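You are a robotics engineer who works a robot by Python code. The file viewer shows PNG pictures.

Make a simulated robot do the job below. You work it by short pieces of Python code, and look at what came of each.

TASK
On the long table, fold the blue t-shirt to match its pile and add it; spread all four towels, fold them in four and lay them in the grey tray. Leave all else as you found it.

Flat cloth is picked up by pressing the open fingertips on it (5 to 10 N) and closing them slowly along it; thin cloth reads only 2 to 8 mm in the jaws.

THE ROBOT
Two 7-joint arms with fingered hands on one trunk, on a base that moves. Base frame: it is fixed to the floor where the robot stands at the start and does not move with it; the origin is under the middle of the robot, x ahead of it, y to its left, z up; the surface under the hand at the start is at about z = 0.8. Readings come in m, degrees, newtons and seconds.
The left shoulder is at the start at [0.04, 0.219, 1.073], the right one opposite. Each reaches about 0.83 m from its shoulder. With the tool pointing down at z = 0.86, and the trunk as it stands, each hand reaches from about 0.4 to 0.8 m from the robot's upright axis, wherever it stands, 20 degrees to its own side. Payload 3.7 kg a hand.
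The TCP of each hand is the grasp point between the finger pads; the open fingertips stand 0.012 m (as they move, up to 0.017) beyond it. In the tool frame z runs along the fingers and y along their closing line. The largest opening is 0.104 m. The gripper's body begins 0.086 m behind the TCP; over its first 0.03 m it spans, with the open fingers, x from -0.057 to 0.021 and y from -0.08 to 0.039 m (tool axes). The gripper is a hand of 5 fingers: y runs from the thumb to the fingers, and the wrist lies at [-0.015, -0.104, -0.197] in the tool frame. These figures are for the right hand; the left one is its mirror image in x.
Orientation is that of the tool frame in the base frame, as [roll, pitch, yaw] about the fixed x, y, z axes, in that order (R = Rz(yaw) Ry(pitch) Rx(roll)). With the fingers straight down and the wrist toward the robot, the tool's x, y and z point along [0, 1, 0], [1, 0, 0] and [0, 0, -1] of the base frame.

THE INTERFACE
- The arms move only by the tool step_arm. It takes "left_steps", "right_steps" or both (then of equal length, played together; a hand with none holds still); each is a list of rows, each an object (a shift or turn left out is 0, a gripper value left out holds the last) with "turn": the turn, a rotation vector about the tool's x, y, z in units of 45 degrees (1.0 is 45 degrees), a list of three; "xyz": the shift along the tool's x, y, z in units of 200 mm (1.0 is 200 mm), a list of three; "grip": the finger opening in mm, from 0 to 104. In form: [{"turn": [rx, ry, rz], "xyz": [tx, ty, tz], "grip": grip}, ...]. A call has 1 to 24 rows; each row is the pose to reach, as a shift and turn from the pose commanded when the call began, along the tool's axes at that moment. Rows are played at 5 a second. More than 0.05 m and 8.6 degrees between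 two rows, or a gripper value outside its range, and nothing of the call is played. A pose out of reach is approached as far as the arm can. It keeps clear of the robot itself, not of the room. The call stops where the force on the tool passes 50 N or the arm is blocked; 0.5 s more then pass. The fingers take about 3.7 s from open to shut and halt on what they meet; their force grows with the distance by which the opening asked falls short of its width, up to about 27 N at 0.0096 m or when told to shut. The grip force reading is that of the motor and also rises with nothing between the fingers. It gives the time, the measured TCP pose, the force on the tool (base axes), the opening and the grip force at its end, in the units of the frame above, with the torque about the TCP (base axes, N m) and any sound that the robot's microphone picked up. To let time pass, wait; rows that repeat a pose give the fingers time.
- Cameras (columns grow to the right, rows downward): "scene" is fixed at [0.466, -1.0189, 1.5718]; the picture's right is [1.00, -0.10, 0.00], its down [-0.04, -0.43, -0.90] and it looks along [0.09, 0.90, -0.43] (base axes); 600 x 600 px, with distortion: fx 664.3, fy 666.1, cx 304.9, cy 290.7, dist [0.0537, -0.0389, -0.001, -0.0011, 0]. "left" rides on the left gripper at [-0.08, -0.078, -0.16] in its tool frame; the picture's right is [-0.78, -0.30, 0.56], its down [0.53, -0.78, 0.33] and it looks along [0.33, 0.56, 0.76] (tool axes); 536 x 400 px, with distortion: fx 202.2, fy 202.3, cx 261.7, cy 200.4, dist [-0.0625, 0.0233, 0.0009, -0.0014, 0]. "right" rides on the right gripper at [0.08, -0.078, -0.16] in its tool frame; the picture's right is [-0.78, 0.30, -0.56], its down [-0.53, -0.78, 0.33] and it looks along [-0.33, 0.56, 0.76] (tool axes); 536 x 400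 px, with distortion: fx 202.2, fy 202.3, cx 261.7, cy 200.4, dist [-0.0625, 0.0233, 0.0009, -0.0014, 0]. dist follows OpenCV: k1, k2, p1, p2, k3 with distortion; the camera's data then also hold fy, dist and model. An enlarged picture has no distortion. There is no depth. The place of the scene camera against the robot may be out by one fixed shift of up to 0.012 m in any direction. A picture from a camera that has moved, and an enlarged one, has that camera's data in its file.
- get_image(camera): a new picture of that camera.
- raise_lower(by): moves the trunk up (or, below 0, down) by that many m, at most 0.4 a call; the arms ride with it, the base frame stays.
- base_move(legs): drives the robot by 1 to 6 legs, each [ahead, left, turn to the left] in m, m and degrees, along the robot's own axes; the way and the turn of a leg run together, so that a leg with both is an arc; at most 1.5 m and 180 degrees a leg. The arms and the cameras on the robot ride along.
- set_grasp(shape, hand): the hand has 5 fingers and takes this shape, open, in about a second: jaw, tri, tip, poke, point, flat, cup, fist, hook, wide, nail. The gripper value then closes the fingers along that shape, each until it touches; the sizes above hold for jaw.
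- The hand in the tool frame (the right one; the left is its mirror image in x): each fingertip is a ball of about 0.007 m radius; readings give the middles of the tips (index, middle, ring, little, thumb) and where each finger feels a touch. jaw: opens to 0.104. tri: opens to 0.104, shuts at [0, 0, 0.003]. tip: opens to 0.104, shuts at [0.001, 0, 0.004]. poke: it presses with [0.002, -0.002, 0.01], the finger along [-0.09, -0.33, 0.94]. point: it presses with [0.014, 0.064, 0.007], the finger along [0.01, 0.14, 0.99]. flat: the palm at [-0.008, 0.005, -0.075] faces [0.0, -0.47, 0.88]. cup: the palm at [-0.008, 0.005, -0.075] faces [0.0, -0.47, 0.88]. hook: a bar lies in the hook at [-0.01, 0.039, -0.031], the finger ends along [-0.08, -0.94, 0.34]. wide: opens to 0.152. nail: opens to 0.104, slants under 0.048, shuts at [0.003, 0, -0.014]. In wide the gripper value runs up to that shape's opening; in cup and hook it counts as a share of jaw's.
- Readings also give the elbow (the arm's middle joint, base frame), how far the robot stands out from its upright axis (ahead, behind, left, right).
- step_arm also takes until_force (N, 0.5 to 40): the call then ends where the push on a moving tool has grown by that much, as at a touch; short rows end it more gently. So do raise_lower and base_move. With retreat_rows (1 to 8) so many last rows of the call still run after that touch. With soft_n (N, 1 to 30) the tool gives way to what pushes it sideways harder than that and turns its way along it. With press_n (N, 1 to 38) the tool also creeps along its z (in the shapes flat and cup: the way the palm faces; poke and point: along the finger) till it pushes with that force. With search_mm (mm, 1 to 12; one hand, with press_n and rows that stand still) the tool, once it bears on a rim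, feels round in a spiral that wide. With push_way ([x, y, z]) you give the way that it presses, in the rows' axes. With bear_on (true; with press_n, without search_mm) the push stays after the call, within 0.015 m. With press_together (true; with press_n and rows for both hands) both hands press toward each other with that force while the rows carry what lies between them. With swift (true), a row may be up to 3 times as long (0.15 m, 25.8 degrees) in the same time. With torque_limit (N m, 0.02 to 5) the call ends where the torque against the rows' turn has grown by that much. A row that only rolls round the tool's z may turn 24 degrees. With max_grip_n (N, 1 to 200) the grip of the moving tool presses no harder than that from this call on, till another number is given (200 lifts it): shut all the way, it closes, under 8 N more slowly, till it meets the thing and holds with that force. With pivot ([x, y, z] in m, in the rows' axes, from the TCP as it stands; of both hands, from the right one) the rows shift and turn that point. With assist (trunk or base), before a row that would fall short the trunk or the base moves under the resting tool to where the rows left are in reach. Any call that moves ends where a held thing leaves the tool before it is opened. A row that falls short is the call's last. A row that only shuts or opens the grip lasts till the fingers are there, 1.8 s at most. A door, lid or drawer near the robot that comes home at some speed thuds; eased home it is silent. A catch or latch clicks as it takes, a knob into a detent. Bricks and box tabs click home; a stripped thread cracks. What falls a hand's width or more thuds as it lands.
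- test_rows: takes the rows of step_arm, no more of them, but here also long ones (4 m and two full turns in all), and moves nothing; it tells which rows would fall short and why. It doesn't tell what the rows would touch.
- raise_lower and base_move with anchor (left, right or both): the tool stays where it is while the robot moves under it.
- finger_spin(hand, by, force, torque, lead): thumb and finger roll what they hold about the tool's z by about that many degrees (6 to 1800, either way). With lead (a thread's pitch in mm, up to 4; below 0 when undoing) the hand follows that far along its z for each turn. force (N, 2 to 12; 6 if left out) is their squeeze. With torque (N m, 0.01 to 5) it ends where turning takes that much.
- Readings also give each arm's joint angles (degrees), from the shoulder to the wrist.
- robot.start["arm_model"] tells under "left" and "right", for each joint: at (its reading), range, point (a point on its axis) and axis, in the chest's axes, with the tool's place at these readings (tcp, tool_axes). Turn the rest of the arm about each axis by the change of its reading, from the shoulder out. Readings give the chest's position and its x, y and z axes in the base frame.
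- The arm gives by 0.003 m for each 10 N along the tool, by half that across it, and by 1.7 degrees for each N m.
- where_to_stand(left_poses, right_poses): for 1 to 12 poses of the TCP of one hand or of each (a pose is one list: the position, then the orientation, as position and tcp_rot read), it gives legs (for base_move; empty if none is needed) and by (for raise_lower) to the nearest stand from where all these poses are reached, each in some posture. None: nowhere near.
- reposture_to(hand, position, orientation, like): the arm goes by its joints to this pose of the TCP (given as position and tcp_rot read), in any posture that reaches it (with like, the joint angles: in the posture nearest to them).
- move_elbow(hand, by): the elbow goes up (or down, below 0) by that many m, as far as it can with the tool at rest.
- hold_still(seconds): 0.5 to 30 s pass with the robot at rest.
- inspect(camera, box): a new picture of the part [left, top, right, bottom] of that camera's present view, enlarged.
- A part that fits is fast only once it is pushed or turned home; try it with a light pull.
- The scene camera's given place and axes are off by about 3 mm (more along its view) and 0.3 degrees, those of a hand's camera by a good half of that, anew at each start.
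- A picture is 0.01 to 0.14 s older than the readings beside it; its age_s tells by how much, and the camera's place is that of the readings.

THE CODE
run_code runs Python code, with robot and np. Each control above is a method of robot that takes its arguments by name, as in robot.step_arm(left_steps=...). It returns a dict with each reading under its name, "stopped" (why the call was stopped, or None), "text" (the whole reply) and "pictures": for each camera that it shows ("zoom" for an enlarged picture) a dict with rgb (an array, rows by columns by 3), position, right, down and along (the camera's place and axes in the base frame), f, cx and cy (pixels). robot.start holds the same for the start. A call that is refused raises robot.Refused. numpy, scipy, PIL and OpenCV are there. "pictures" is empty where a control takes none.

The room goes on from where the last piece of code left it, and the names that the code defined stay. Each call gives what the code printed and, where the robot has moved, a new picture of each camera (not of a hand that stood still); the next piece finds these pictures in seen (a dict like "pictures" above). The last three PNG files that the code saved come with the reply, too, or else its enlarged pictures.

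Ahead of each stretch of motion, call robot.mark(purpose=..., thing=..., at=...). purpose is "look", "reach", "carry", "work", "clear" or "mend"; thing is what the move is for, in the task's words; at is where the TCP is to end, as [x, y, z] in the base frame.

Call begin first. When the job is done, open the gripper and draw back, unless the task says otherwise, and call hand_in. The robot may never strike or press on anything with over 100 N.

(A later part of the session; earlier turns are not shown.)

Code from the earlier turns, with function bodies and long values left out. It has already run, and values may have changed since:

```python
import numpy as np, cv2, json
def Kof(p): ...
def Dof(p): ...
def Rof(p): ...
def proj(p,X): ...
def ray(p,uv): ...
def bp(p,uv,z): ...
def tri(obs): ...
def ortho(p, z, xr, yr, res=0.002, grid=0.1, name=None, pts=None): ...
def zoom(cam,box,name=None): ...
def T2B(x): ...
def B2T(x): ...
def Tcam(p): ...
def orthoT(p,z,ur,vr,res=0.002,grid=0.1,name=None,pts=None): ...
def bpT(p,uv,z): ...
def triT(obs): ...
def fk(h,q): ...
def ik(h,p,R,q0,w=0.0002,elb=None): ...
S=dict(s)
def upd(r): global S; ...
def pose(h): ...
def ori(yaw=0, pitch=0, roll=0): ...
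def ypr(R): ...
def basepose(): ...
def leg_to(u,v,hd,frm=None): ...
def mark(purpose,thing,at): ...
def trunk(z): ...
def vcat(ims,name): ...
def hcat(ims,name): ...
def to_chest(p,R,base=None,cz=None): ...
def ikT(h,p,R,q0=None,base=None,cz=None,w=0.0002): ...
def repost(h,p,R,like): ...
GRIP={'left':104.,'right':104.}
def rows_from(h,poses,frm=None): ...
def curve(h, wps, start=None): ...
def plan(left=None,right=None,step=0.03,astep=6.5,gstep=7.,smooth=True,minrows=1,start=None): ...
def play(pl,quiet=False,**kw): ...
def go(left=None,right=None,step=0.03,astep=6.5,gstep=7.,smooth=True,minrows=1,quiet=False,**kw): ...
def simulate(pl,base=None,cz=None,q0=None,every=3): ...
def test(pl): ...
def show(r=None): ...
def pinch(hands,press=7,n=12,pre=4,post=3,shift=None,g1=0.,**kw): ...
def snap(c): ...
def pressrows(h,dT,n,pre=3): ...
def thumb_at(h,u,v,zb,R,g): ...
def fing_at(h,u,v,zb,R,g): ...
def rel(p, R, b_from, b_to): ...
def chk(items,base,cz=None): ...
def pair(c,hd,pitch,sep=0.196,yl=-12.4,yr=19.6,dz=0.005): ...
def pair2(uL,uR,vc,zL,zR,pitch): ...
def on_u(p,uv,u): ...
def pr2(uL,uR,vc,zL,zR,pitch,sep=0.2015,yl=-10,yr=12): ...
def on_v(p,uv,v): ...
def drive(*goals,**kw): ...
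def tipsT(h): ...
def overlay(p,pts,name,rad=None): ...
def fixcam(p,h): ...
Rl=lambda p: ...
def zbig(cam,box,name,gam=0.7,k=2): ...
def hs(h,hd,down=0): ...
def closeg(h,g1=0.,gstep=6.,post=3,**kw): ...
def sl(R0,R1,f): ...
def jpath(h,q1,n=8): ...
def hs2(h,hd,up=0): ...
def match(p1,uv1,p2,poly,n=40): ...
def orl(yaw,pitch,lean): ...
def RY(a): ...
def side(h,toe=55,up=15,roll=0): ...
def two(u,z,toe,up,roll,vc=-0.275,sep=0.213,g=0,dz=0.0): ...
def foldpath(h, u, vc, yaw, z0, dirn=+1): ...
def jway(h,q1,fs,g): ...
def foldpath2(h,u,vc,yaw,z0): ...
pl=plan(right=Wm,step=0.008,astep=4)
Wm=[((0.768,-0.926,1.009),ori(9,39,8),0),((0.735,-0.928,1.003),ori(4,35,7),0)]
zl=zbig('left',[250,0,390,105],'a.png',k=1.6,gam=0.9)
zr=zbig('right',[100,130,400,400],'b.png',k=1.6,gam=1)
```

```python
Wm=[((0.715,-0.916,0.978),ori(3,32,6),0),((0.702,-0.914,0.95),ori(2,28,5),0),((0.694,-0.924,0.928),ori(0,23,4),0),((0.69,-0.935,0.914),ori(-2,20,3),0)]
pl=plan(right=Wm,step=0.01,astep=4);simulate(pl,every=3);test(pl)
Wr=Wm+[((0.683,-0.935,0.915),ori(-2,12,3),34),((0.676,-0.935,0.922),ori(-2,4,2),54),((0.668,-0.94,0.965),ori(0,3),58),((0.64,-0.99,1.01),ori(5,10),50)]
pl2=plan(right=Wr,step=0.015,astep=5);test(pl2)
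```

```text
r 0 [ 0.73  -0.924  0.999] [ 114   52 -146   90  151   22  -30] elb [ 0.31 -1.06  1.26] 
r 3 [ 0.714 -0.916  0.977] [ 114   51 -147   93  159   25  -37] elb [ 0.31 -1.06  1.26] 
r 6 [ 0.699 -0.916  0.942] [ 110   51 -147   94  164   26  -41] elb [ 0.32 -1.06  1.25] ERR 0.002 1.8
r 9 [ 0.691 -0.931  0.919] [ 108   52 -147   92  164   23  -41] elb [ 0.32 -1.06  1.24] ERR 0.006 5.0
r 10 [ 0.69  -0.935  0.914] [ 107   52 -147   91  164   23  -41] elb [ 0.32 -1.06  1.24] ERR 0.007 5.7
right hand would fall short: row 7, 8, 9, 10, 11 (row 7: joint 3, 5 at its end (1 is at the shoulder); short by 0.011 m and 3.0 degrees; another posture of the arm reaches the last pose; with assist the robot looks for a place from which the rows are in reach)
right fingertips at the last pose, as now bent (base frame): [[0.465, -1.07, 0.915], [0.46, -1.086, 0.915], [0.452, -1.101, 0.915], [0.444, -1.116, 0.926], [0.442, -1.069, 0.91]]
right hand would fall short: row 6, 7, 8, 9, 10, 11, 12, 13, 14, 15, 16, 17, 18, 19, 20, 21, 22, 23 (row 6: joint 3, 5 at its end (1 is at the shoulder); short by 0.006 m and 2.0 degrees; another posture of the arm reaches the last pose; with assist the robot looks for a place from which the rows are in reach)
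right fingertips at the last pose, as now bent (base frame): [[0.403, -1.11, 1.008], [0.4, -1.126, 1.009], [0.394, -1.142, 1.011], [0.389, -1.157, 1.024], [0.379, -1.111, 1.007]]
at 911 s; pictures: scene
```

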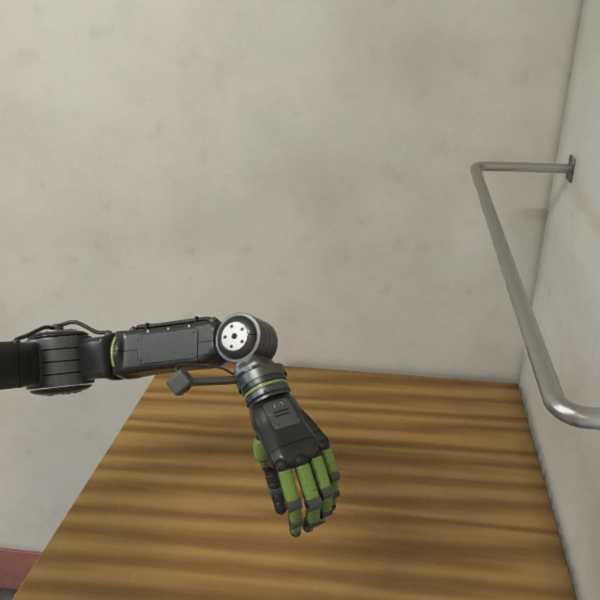

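```python
q0=np.array(S['right_joint angles']);p0,Rn=pose('right')
_,_,Rb,o=to_chest([0,0,0],np.eye(3))
for d6 in (-10,-20,-30):
    q=q0.copy();q[5]+=d6
    p,R,pts=fk('right',q);print(d6,np.round(Rb@p+o,3),ypr(Rb@R))
print('now',ypr(Rn))
for P_ in [p0,(0.71,-0.916,0.965),(0.69,-0.935,0.914)]:
  for o_ in [(4,35,7),(12,35,7),(20,30,7),(12,20,7),(4,20,15),(12,25,18),(4,35,18),(-6,30,0),(-2,20,3)]:
    qa,ea,aa,pa=ikT('right',P_,ori(*o_),q0)
    qb,eb,ab,pb=ikT('right',P_,ori(*o_),[55,52,-55,82,50,-25,20])
    print(np.round(P_,3),o_,'B',np.round(qa).astype(int),round(ea,3),round(pa[3][2],2),' A',np.round(qb).astype(int),round(eb,3),round(pb[3][2],2))
```

```text
-10 [ 0.713 -0.91   0.978] [ 8.8 26.8  8.3]
-20 [ 0.685 -0.894  0.956] [13.5 18.7 10.4]
-30 [ 0.654 -0.881  0.937] [18.3 10.7 13.1]
now [ 3.9 35.1  7. ]
[ 0.734 -0.927  1.003] (4, 35, 7) B [ 113   52 -144   89  149   21  -29] 0.0 1.26  A [ 47  56 -45  89  41 -27  34] 0.0 1.08
[ 0.734 -0.927  1.003] (12, 35, 7) B [  97   60 -118   83  134    5  -30] 0.0 1.21  A [ 55  59 -56  83  70 -19   9] 0.0 1.1
[ 0.734 -0.927  1.003] (20, 30, 7) B [  93   59 -110   75  154  -12  -54] 0.0 1.2  A [ 52  53 -43  75  90 -34 -21] 0.0 1.08
[ 0.734 -0.927  1.003] (12, 20, 7) B [ 115   48 -144   77  151   -7  -29] 0.0 1.28  A [ 62  54 -54  77  74 -41   5] 0.0 1.11
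[ 0.734 -0.927  1.003] (4, 20, 15) B [ 115   50 -143   78  155   -5  -25] 0.0 1.27  A [ 60  54 -51  78  73 -40  14] 0.0 1.11
[ 0.734 -0.927  1.003] (12, 25, 18) B [  97   57 -116   71  160  -17  -47] 0.0 1.21  A [ 55  52 -44  71  94 -39 -13] 0.0 1.09
[ 0.734 -0.927  1.003] (4, 35, 18) B [ 101   59 -127   82   99   10   17] 0.0 1.22  A [ 51  58 -51  82  78 -18   7] 0.0 1.09
[ 0.734 -0.927  1.003] (-6, 30, 0) B [ 114   49 -147   92  164   32  -40] 0.01 1.27  A [ 50  50 -45  93  20 -50  50] 0.0 1.07
[ 0.734 -0.927  1.003] (-2, 20, 3) B [ 115   48 -147   82  164    9  -36] 0.013 1.27  A [ 60  52 -53  86  43 -50  37] 0.0 1.1
[ 0.71  -0.916  0.965] (4, 35, 7) B [ 109   54 -144   93  147   27  -30] 0.0 1.24  A [ 36  55 -39  93  31 -26  39] 0.0 1.05
[ 0.71  -0.916  0.965] (12, 35, 7) B [ 103   58 -134   88  123   17  -15] 0.0 1.22  A [ 47  61 -54  88  55 -15  23] 0.0 1.09
[ 0.71  -0.916  0.965] (20, 30, 7) B [ 110   52 -147   81   77   17   37] 0.0 1.25  A [ 47  57 -46  81  90 -27 -18] 0.0 1.08
[ 0.71  -0.916  0.965] (12, 20, 7) B [ 114   50 -146   84  150    1  -29] 0.0 1.27  A [ 56  57 -55  84  69 -36  12] 0.0 1.1
[ 0.71  -0.916  0.965] (4, 20, 15) B [ 112   52 -144   84  153    2  -25] 0.0 1.26  A [ 54  57 -54  84  68 -34  21] 0.0 1.1
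[ 0.71  -0.916  0.965] (12, 25, 18) B [  90   60 -112   78  158  -11  -49] 0.0 1.19  A [ 48  55 -45  78  92 -33 -11] 0.0 1.08
[ 0.71  -0.916  0.965] (4, 35, 18) B [ 100   59 -133   87  112   18    4] 0.0 1.21  A [ 47  61 -56  87  63 -11  24] 0.0 1.09
[ 0.71  -0.916  0.965] (-6, 30, 0) B [ 110   50 -147   97  164   40  -41] 0.008 1.25  A [ 43  51 -45  98  13 -50  56] 0.0 1.05
[ 0.71  -0.916  0.965] (-2, 20, 3) B [ 112   50 -147   89  164   18  -39] 0.011 1.26  A [ 53  54 -52  92  36 -49  43] 0.0 1.08
[ 0.69  -0.935  0.914] (4, 35, 7) B [ 100   56 -142   91  136   31  -23] 0.0 1.21  A [ 29  57 -39  91  23 -18  46] 0.0 1.04
[ 0.69  -0.935  0.914] (12, 35, 7) B [ 100   57 -143   86  111   26   -1] 0.0 1.21  A [ 41  62 -56  86  54  -6  23] 0.0 1.08
[ 0.69  -0.935  0.914] (20, 30, 7) B [ 103   54 -147   80   80   23   31] 0.0 1.22  A [ 38  57 -43  80 100 -23 -32] 0.0 1.06
[ 0.69  -0.935  0.914] (12, 20, 7) B [ 103   56 -136   84  144    2  -32] 0.0 1.22  A [ 51  60 -58  84  71 -27   9] 0.0 1.09
[ 0.69  -0.935  0.914] (4, 20, 15) B [  99   58 -132   84  147    3  -28] 0.0 1.21  A [ 48  60 -56  84  70 -26  17] 0.0 1.09
[ 0.69  -0.935  0.914] (12, 25, 18) B [ 72  63 -94  76 155 -13 -56] 0.0 1.14  A [ 41  57 -44  76 103 -27 -23] 0.0 1.07
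[ 0.69  -0.935  0.914] (4, 35, 18) B [ 100   55 -146   84  106   30   15] 0.0 1.21  A [ 46  64 -65  84  59   1  30] 0.0 1.09
[ 0.69  -0.935  0.914] (-6, 30, 0) B [ 104   50 -147   97  164   43  -42] 0.004 1.23  A [ 35  54 -45  97   6 -43  62] 0.0 1.04
[ 0.69  -0.935  0.914] (-2, 20, 3) B [ 107   52 -147   91  164   23  -41] 0.007 1.24  A [ 45  56 -51  92  32 -42  46] 0.0 1.07
at 911 s; pictures: none, as the robot has not moved
```

```python
Wm=[((0.715,-0.916,0.978),ori(7,33,8),0),((0.702,-0.914,0.95),ori(8,30,9),0),((0.694,-0.924,0.928),ori(8,26,9),0),((0.69,-0.935,0.915),ori(8,24,9),0)]
pl=plan(right=Wm,step=0.01,astep=4);simulate(pl,every=3);test(pl)
Wr=Wm+[((0.683,-0.935,0.915),ori(11,16,10),34),((0.676,-0.935,0.922),ori(13,8,10),54),((0.668,-0.94,0.965),ori(14,6,9),58),((0.64,-0.99,1.01),ori(14,10,6),50)]
pl2=plan(right=Wr,step=0.015,astep=5);simulate(pl2,every=3);test(pl2)
```

```text
r 0 [ 0.73  -0.924  0.999] [ 113   53 -144   89  149   21  -29] elb [ 0.31 -1.06  1.26] 
r 3 [ 0.715 -0.916  0.977] [ 109   55 -141   90  143   18  -27] elb [ 0.3  -1.07  1.24] 
r 6 [ 0.699 -0.916  0.943] [ 105   56 -139   90  140   15  -25] elb [ 0.3  -1.07  1.23] 
r 9 [ 0.691 -0.93   0.92 ] [ 103   57 -138   87  138   11  -24] elb [ 0.3  -1.08  1.22] 
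r 10 [ 0.69  -0.935  0.915] [ 102   57 -137   86  137   10  -23] elb [ 0.3  -1.08  1.22] 
every row is in reach
right fingertips at the last pose, as now bent (base frame): [[0.464, -1.067, 0.918], [0.463, -1.084, 0.916], [0.458, -1.099, 0.914], [0.452, -1.117, 0.924], [0.442, -1.07, 0.91]]
r 0 [ 0.728 -0.923  0.996] [ 113   53 -144   90  148   21  -29] elb [ 0.31 -1.06  1.26] 
r 3 [ 0.711 -0.915  0.97 ] [ 109   56 -141   90  142   18  -27] elb [ 0.3  -1.07  1.24] 
r 6 [ 0.695 -0.922  0.931] [ 105   56 -139   89  140   13  -25] elb [ 0.3  -1.08  1.23] 
r 9 [ 0.687 -0.935  0.915] [ 103   57 -138   85  139    4  -24] elb [ 0.3  -1.08  1.22] 
r 12 [ 0.68  -0.935  0.917] [ 107   54 -140   81  140   -7  -22] elb [ 0.31 -1.07  1.24] 
r 15 [ 0.671 -0.938  0.952] [ 115   53 -143   81  132  -18  -12] elb [ 0.3  -1.07  1.26] 
r 18 [ 0.659 -0.953  0.987] [ 119   59 -139   85  118  -24   -3] elb [ 0.27 -1.08  1.27] 
r 21 [ 0.645 -0.98   1.006] [ 123   65 -140   88  116  -26   -6] elb [ 0.25 -1.1   1.26] 
r 22 [ 0.64 -0.99  1.01] [ 125   67 -139   88  116  -27   -7] elb [ 0.24 -1.1   1.26] 
every row is in reach
right fingertips at the last pose, as now bent (base frame): [[0.402, -1.107, 1.009], [0.402, -1.124, 1.008], [0.399, -1.14, 1.008], [0.397, -1.157, 1.019], [0.379, -1.112, 1.007]]
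at 911 s; pictures: scene
```

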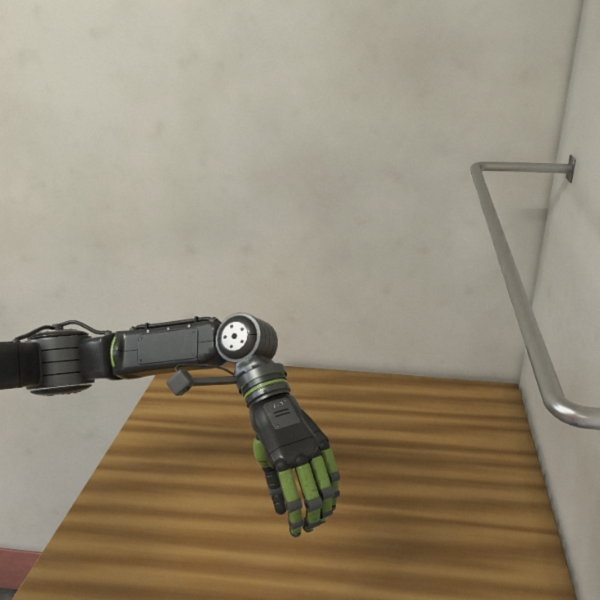

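```python
r=go(right=Wm[:2],step=0.009,astep=4)
zl=zbig('left',[270,5,370,80],'a.png',k=1.6,gam=0.9)
zr=zbig('right',[100,130,400,400],'b.png',k=1.6,gam=1)
```

```text
| stops so far: 1
L [ 0.5889 -0.2756  0.9698] [-54.9  15.9   0.1] F [0.4 0.1 0. ] open 0.0403 gf 0.1 q [ 35  58 -20  87 100 -68 -48] elb [ 0.23 -0.11  1.06]
R [ 0.7024 -0.9145  0.9498] [ 8.4 30.2  8.6] F [ 0.4  0.8 -0.3] open 0.0095 gf 12.5 q [ 105   56 -138   90  139   16  -26] elb [ 0.29 -1.07  1.23]
t 913.4 base [ 0.073 -0.602  0.1  ] chest z 1.194 out [0.67, 0.32, 0.55, 0.55]
at 914 s; pictures: scene, right, a.png, b.png
```

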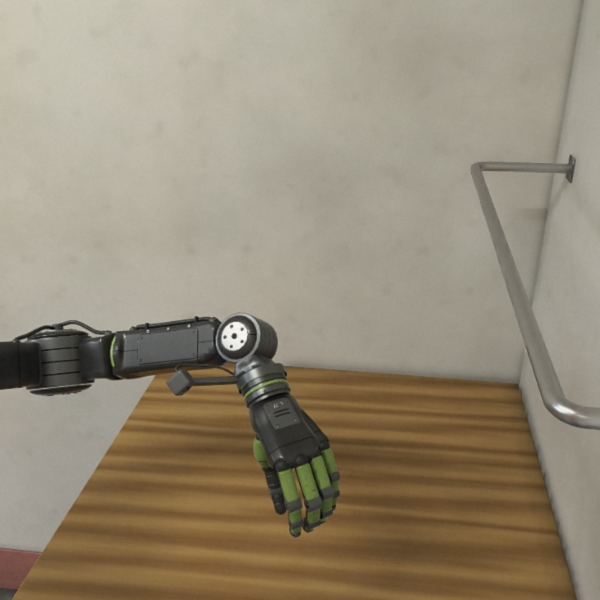

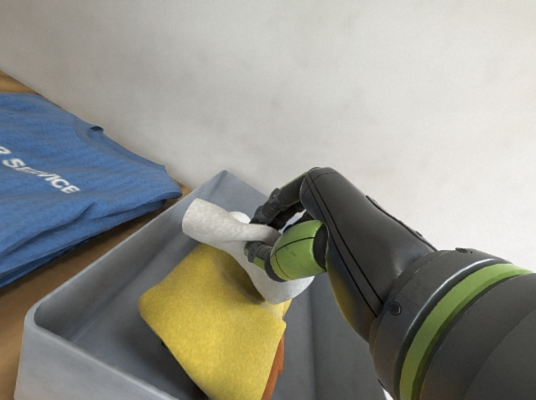

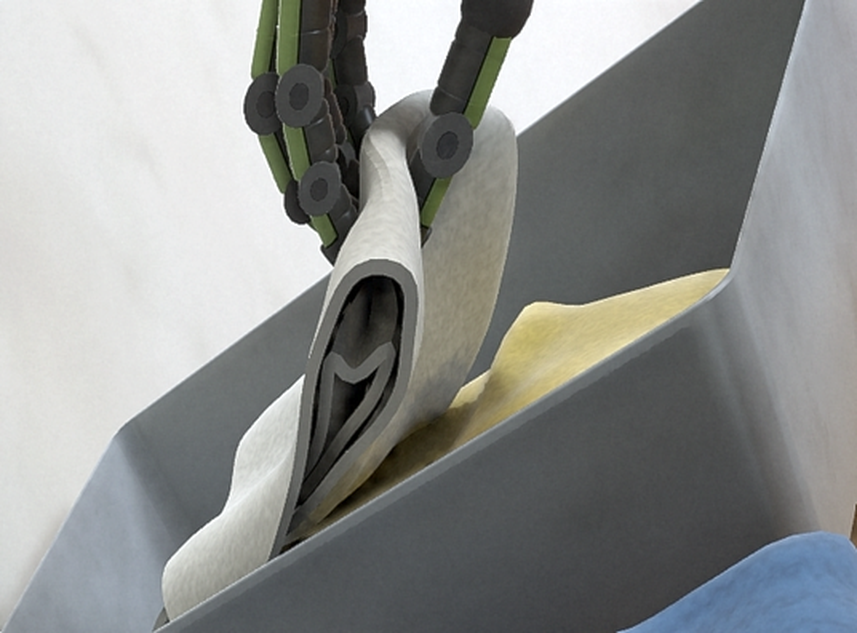

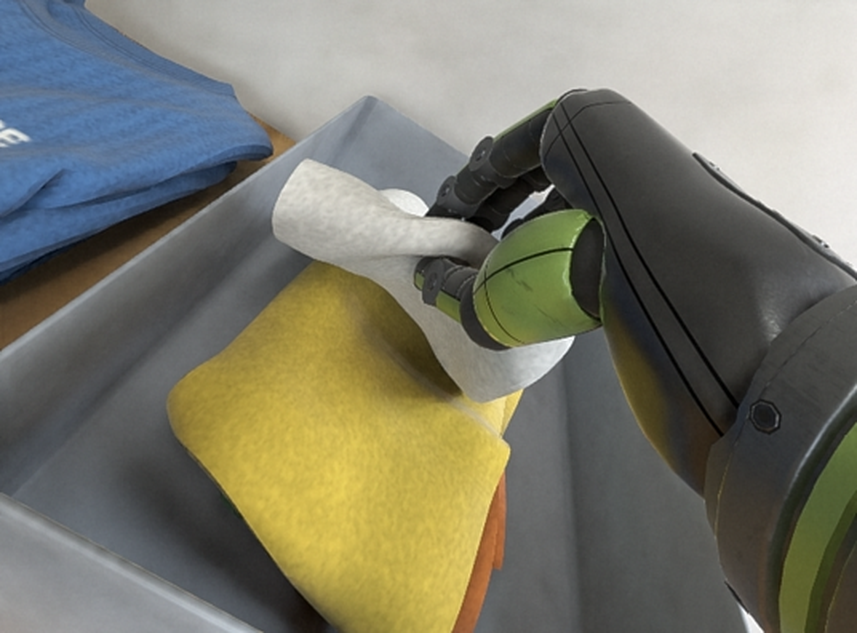

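```python
Wm2=[((0.692,-0.926,0.928),ori(9,26,9),0),((0.684,-0.938,0.91),ori(9,24,9),0)]
pl=plan(right=Wm2,step=0.009,astep=4);test(pl)
r=play(pl)
zl=zbig('left',[270,15,370,90],'a.png',k=1.6,gam=0.9)
zr=zbig('right',[100,130,400,400],'b.png',k=1.6,gam=1)
```

```text
every row is in reach
right fingertips at the last pose, as now bent (base frame): [[0.456, -1.066, 0.913], [0.455, -1.084, 0.911], [0.45, -1.101, 0.908], [0.445, -1.117, 0.918], [0.435, -1.07, 0.905]]
  | stops so far: 1
L [ 0.5889 -0.2755  0.9697] [-54.8  15.9   0.1] F [ 0.4  0.1 -0.1] open 0.0403 gf 0.1 q [ 35  58 -20  87 100 -68 -48] elb [ 0.23 -0.11  1.06]
R [ 0.6832 -0.9374  0.9101] [ 8.8 23.7  9.4] F [ 0.7  1.1 -0.3] open 0.0091 gf 12.9 q [ 100   59 -134   86  134    7  -23] elb [ 0.28 -1.08  1.21]
t 915.3 base [ 0.073 -0.602  0.1  ] chest z 1.194 out [0.66, 0.32, 0.55, 0.56]
at 916 s; pictures: scene, right, a.png, b.png
```

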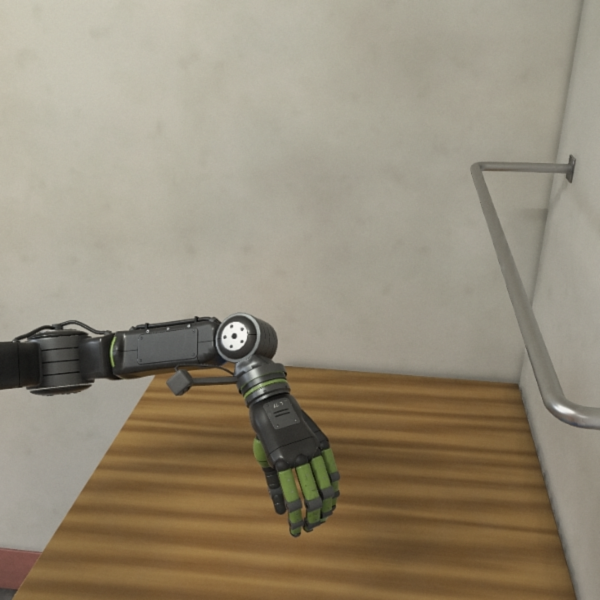

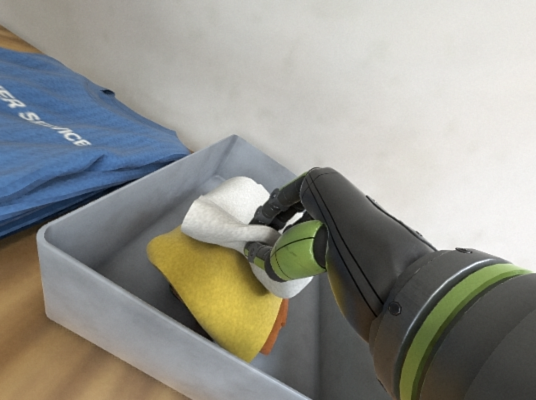

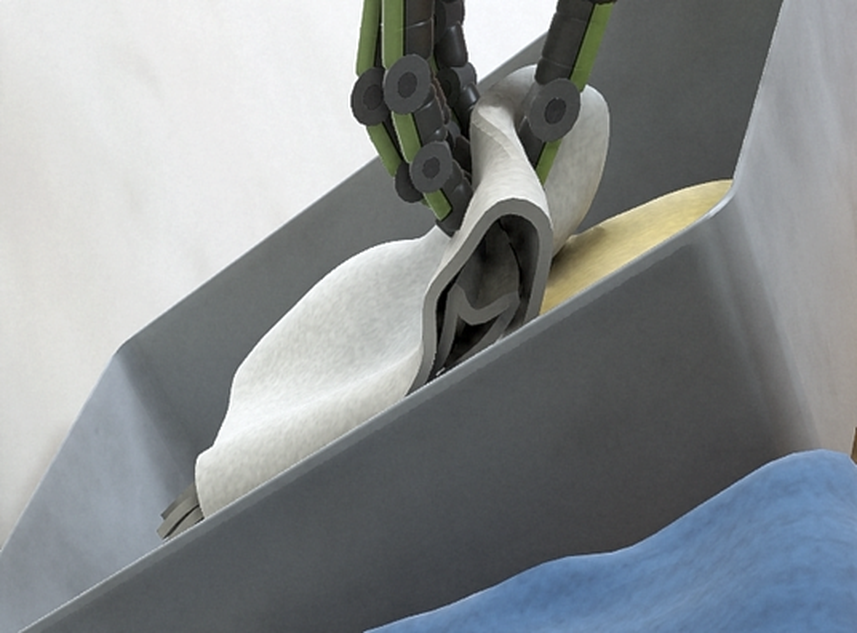

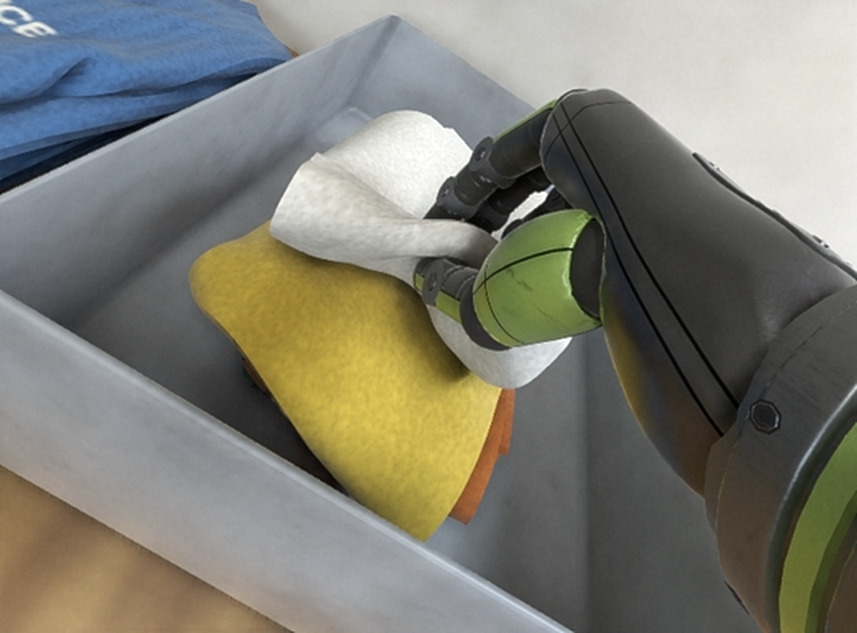

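```python
pl=plan(right=[((0.668,-0.94,0.906),ori(10,23,9),0)],step=0.007,astep=4)
r=play(pl,quiet=True)
mark('clear','white towel',(0.63,-0.99,1.01))
GRIP['right']=9.
Wr=[((0.664,-0.94,0.908),ori(11,16,10),32),((0.66,-0.94,0.918),ori(13,8,10),52),((0.656,-0.944,0.965),ori(14,6,9),56),((0.63,-0.99,1.01),ori(14,10,6),50)]
pl2=plan(right=Wr,step=0.018,astep=5,gstep=5);test(pl2)
r=play(pl2,max_grip_n=200)
zl=zbig('left',[270,15,370,90],'a.png',k=1.6,gam=0.9)
zr=zbig('right',[80,130,330,380],'b.png',k=1.6,gam=1.2)
C=orthoT(snap('right'),0.885,(0.55,0.97),(-1.13,-0.78),0.0006,0.05,name='c.png')
```

```text
every row is in reach
right fingertips at the last pose, as now bent (base frame): [[0.39, -1.103, 1.009], [0.391, -1.12, 1.009], [0.387, -1.138, 1.008], [0.386, -1.154, 1.02], [0.369, -1.108, 1.007]]
  | stops so far: 1
L [ 0.5891 -0.2758  0.9694] [-54.8  15.9   0.1] F [ 0.2  0.3 -0.2] open 0.0403 gf 0.1 q [ 35  58 -20  87 100 -68 -48] elb [ 0.23 -0.12  1.06]
R [ 0.6306 -0.9901  1.0108] [14.3  9.5  6. ] F [1.  1.5 0.1] open 0.05 gf 0.0 q [ 112   72 -120   89  104  -35   -2] elb [ 0.22 -1.11  1.23]
t 920.5 base [ 0.073 -0.602  0.1  ] chest z 1.1953 out [0.62, 0.32, 0.55, 0.58]
at 921 s; pictures: scene, right, a.png, b.png, c.png
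```

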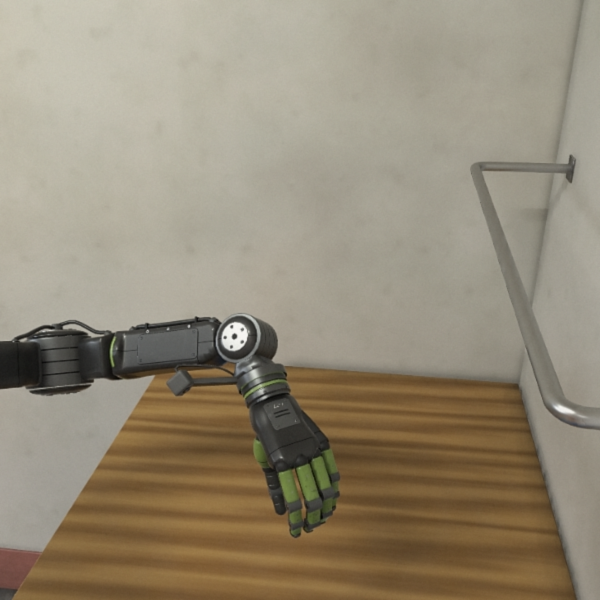

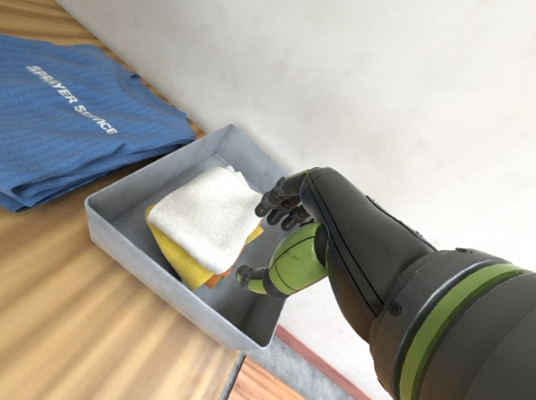

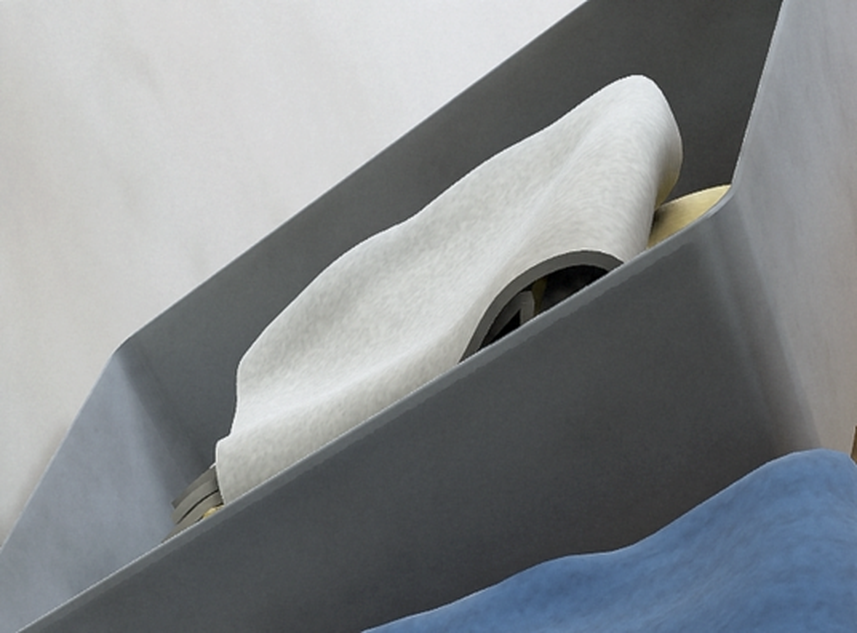

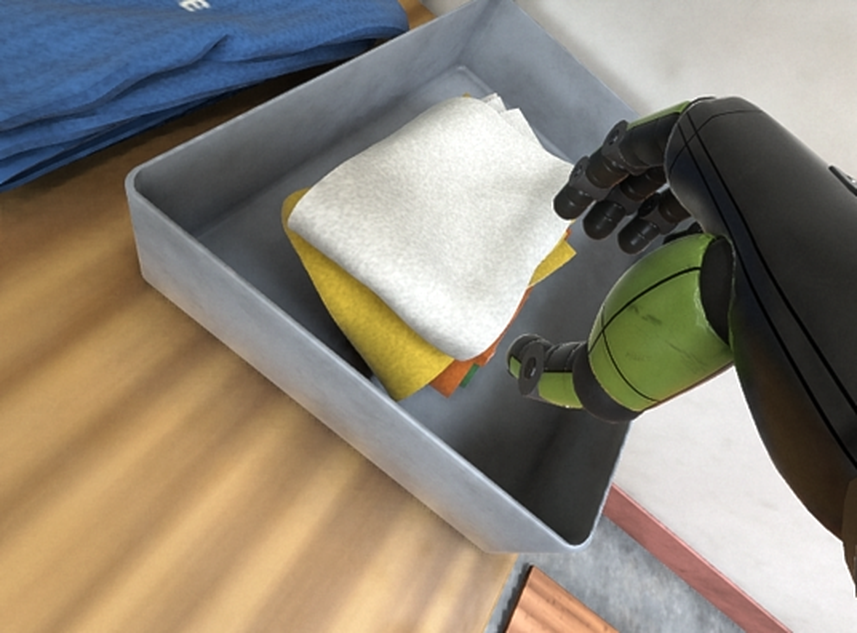

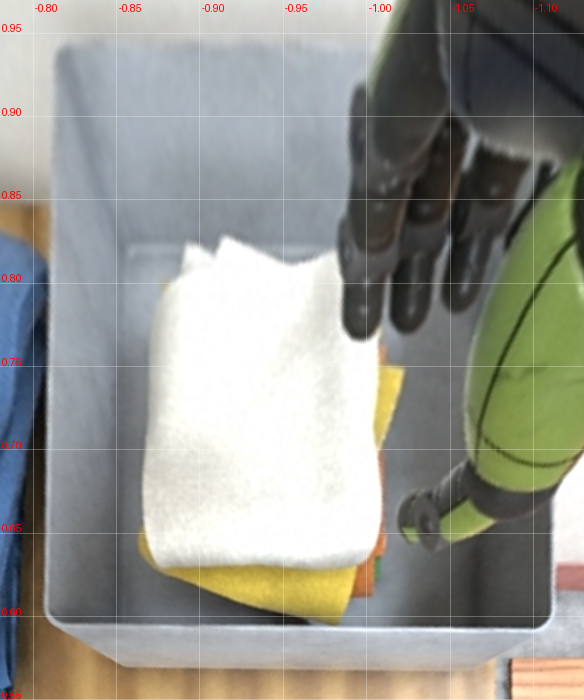

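```python
for nm,a,b in [('near right',(645,78),(470,345)),('far right',(240,365),(575,168)),('near left',(600,252),(295,212)),('far mid',(218,440),(517,110))]:
    print(nm,triT([(zl,np.array(a)/1.6),(zr,np.array(b)/1.6)]))
z1=zbig('right',[200,150,280,230],'a.png',k=1.6,gam=1.8)
z2=zbig('right',[190,210,280,300],'b.png',k=1.6,gam=1.3)
z3=zbig('left',[280,50,320,85],'c.png',k=1.6,gam=0.8)
```

```text
near right (array([ 0.6452, -0.9966,  0.8869]), [0.0032, 0.0032])
far right (array([ 0.8206, -0.9838,  0.8866]), [0.0029, 0.0029])
near left (array([ 0.642 , -0.8718,  0.8845]), [0.0033, 0.0033])
far mid (array([ 0.8154, -0.9169,  0.8899]), [0.0028, 0.0028])
at 921 s; pictures: a.png, b.png, c.png
```

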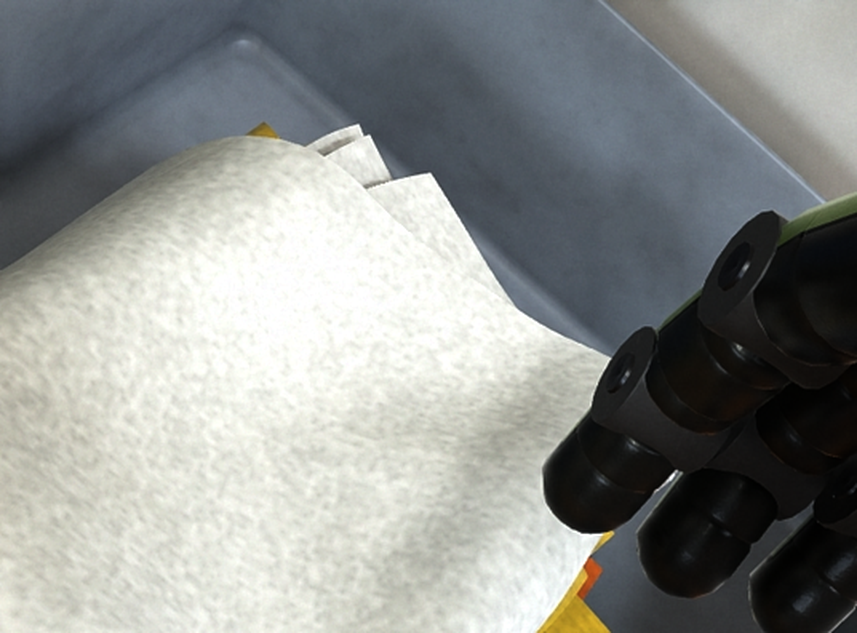

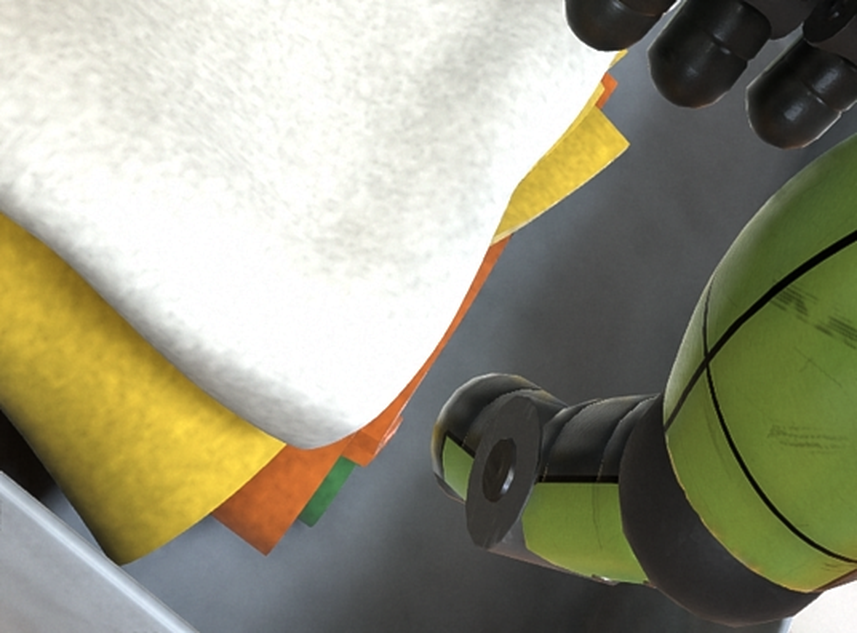

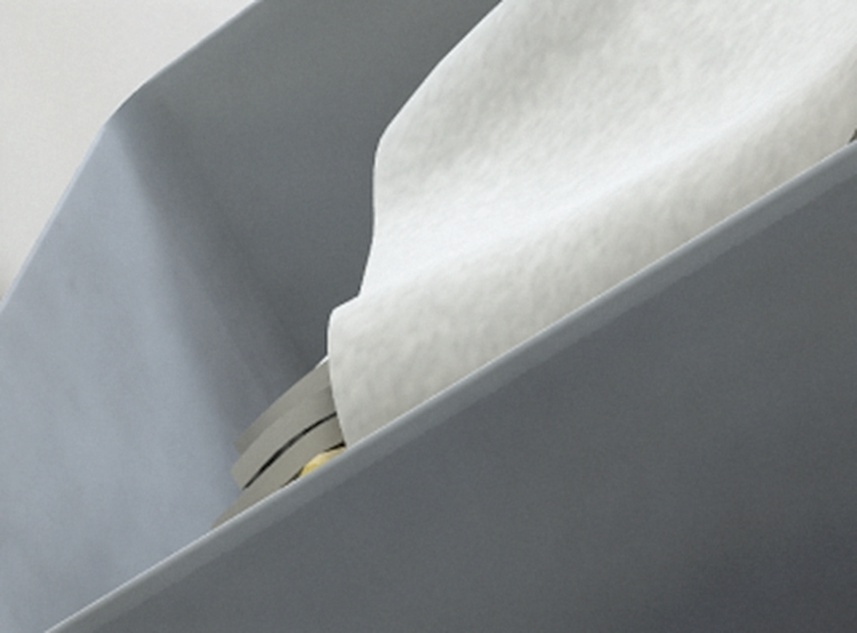

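```python
for nm,a,b in [('2nd',(235,445),(430,174)),('3rd',(232,472),(371,136)),('4th',(205,535),(359,125)),('top hem',(331,315),(330,158))]:
    print(nm,triT([(z3,np.array(a)/1.6),(z1,np.array(b)/1.6)]))
for v_ in (-0.865,-0.88,-0.9): print(v_,np.round(on_v(z3,np.array([[345,447],[331,315]])/1.6,v_),3).tolist())
print(np.round(bpT(z1,np.array([[265,123]])/1.6,0.86),3))
```

```text
2nd (array([ 0.842 , -0.9138,  0.8753]), [0.0023, 0.0023])
3rd (array([ 0.8355, -0.896 ,  0.8771]), [0.0021, 0.0021])
4th (array([ 0.8435, -0.8901,  0.871 ]), [0.0028, 0.0028])
top hem (array([ 0.8028, -0.8967,  0.8919]), [0.0019, 0.0019])
-0.865 [[0.798, -0.865, 0.882], [0.788, -0.865, 0.903]]
-0.88 [[0.806, -0.88, 0.877], [0.795, -0.88, 0.898]]
-0.9 [[0.817, -0.9, 0.87], [0.806, -0.9, 0.892]]
[[ 0.827 -0.872  0.86 ]]
at 921 s; pictures: none, as the robot has not moved
```

```python
print(np.round(on_v(zl,np.array([[270,425],[330,400],[400,370]])/1.6,-0.888),3))
Rs=ori(8,16,2)
Ws=[((0.70,-0.93,0.98),ori(11,13,4),26),((0.758,-0.892,0.925),Rs,10)]
pl=plan(right=Ws,step=0.022,gstep=5.5);simulate(pl,every=2)
pl2=plan(right=Ws+[((0.76,-0.892,0.893),Rs,10),((0.80,-0.912,0.889),Rs,10),((0.80,-0.915,0.94),Rs,10),((0.66,-0.97,1.02),ori(10,6,3),30)],step=0.025,smooth=False);simulate(pl2,every=2);test(pl2)
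```

```text
[[ 0.777 -0.888  0.891]
 [ 0.752 -0.888  0.887]
 [ 0.725 -0.888  0.882]]
r 0 [ 0.641 -0.98   1.008] [ 110   70 -120   89  101  -33    2] elb [ 0.23 -1.11  1.23] 
r 2 [ 0.669 -0.955  0.997] [ 109   64 -121   88   95  -27   12] elb [ 0.26 -1.1   1.24] 
r 4 [ 0.707 -0.925  0.976] [ 104   56 -122   83   83  -22   27] elb [ 0.3  -1.07  1.23] 
r 6 [ 0.738 -0.904  0.948] [  97   49 -119   77   70  -20   41] elb [ 0.33 -1.05  1.21] 
r 8 [ 0.758 -0.892  0.925] [  92   45 -115   71   62  -19   47] elb [ 0.35 -1.03  1.19] 
r 0 [ 0.642 -0.98   1.006] [ 111   70 -120   89  101  -32    2] elb [ 0.24 -1.11  1.23] 
r 2 [ 0.667 -0.959  0.995] [ 109   65 -122   88   96  -27   11] elb [ 0.26 -1.1   1.24] 
r 4 [ 0.698 -0.932  0.981] [ 106   58 -123   84   86  -23   23] elb [ 0.3  -1.08  1.24] 
r 6 [ 0.733 -0.908  0.948] [  98   50 -120   78   71  -20   39] elb [ 0.33 -1.05  1.22] 
r 8 [ 0.759 -0.892  0.901] [  88   44 -114   69   59  -17   49] elb [ 0.36 -1.03  1.18] 
r 10 [ 0.8   -0.913  0.901] [  80   38 -100   51   88  -20   10] elb [ 0.37 -1.    1.15] 
r 12 [ 0.781 -0.922  0.951] [  86   44 -101   61   84  -26   15] elb [ 0.35 -1.03  1.18] 
r 14 [ 0.737 -0.94   0.976] [  91   53 -101   72   83  -32   17] elb [ 0.32 -1.06  1.2 ] 
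r 16 [ 0.702 -0.954  0.996] [  94   59 -101   80   84  -38   17] elb [ 0.29 -1.08  1.21] 
r 18 [ 0.673 -0.965  1.013] [  97   64 -100   85   86  -43   15] elb [ 0.27 -1.1   1.21] 
r 19 [ 0.66 -0.97  1.02] [  98   66 -100   87   87  -45   14] elb [ 0.26 -1.1   1.21] 
every row is in reach
right fingertips at the last pose, as now bent (base frame): [[0.444, -1.094, 1.02], [0.443, -1.111, 1.019], [0.442, -1.128, 1.022], [0.441, -1.143, 1.033], [0.379, -1.095, 1.013]]
at 921 s; pictures: scene
```

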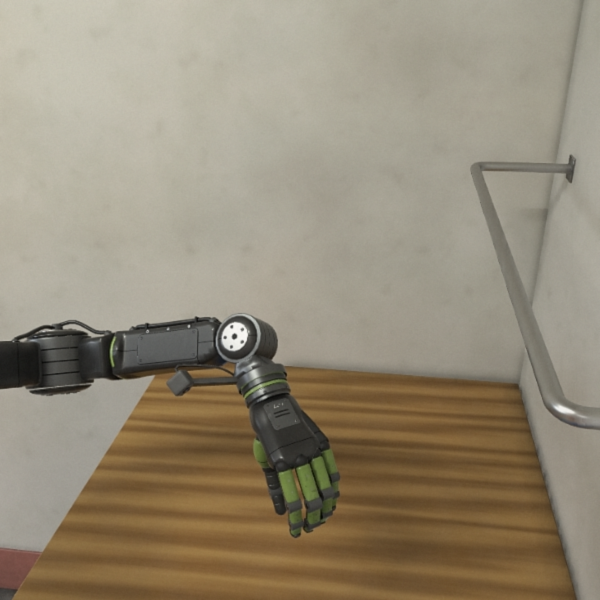

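```python
mark('work','white towel',(0.80,-0.912,0.884))
r=play(pl,quiet=True)
r=go(right=[((0.76,-0.891,0.884),Rs,10)],step=0.006,until_force=2.5)
zl=zbig('left',[270,25,350,85],'a.png',k=1.6,gam=0.9)
zr=zbig('right',[150,150,350,350],'b.png',k=1.6,gam=1.5)
```

```text
| stops so far: 1
L [ 0.5886 -0.2748  0.9697] [-54.8  15.9   0.1] F [0.3 0.1 0. ] open 0.0403 gf 0.1 q [ 34  58 -20  88 100 -68 -48] elb [ 0.22 -0.12  1.06]
R [ 0.7599 -0.8917  0.8843] [ 7.6 16.2  1.8] F [0.2 0.6 1.2] open 0.0088 gf 0.0 q [  86   43 -114   67   54  -16   53] elb [ 0.35 -1.02  1.17]
t 925.7 base [ 0.073 -0.602  0.1  ] chest z 1.1954 out [0.74, 0.32, 0.56, 0.49]
at 926 s; pictures: scene, right, a.png, b.png
```

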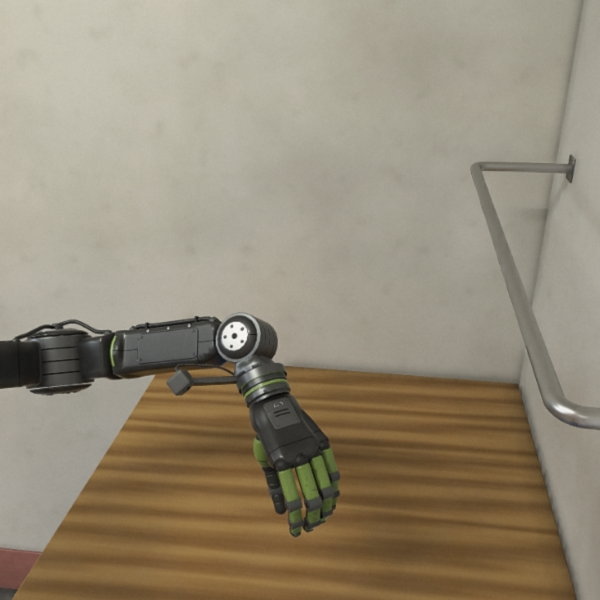

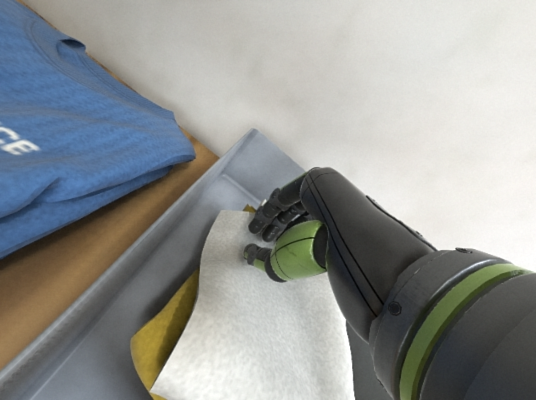

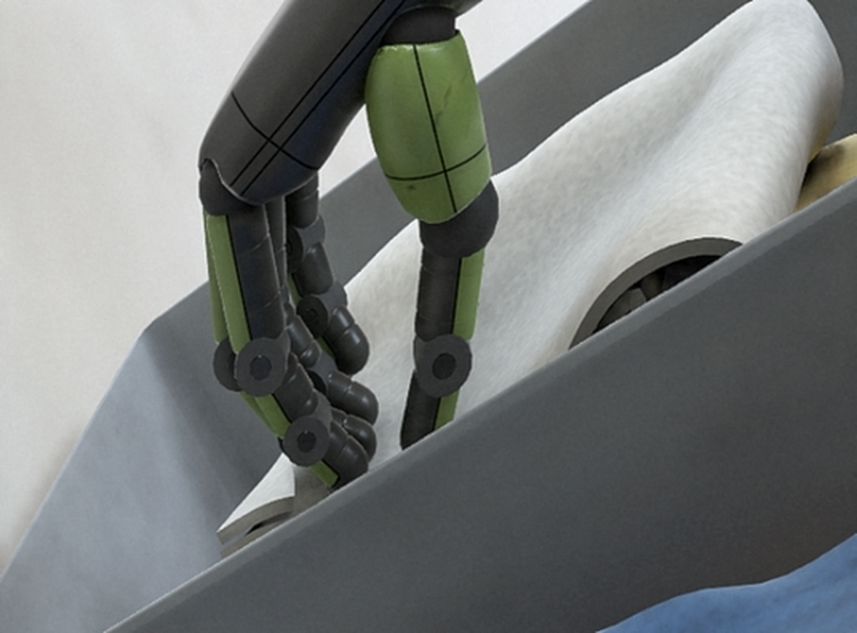

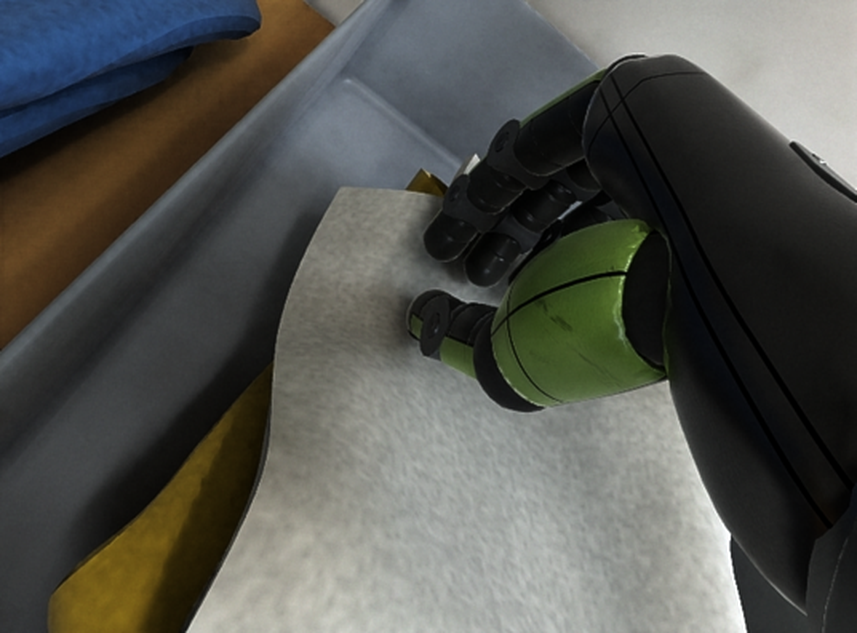

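```python
print('corner before',np.round(bpT(zr,np.array([[340,187]])/1.6,0.873),3))
r=go(right=[((0.797,-0.914,0.881),Rs,10)],step=0.005)
zl=zbig('left',[270,25,350,85],'a.png',k=1.6,gam=0.9)
zr=zbig('right',[150,150,350,350],'b.png',k=1.6,gam=1.5)
```

```text
corner before [[ 0.773 -0.851  0.873]]
  | stops so far: 1
L [ 0.5885 -0.2747  0.9697] [-54.8  15.9   0.1] F [0.3 0.3 0.1] open 0.0403 gf 0.1 q [ 35  58 -20  88 100 -68 -48] elb [ 0.22 -0.12  1.06]
R [ 0.7971 -0.9144  0.8803] [ 8.2 16.   1.9] F [-0.8  0.7  0.8] open 0.0084 gf 3.5 q [  83   36 -112   48  101  -13    5] elb [ 0.38 -0.99  1.15]
t 928.2 base [ 0.073 -0.602  0.1  ] chest z 1.1947 out [0.77, 0.32, 0.56, 0.46]
at 928 s; pictures: scene, right, a.png, b.png
```

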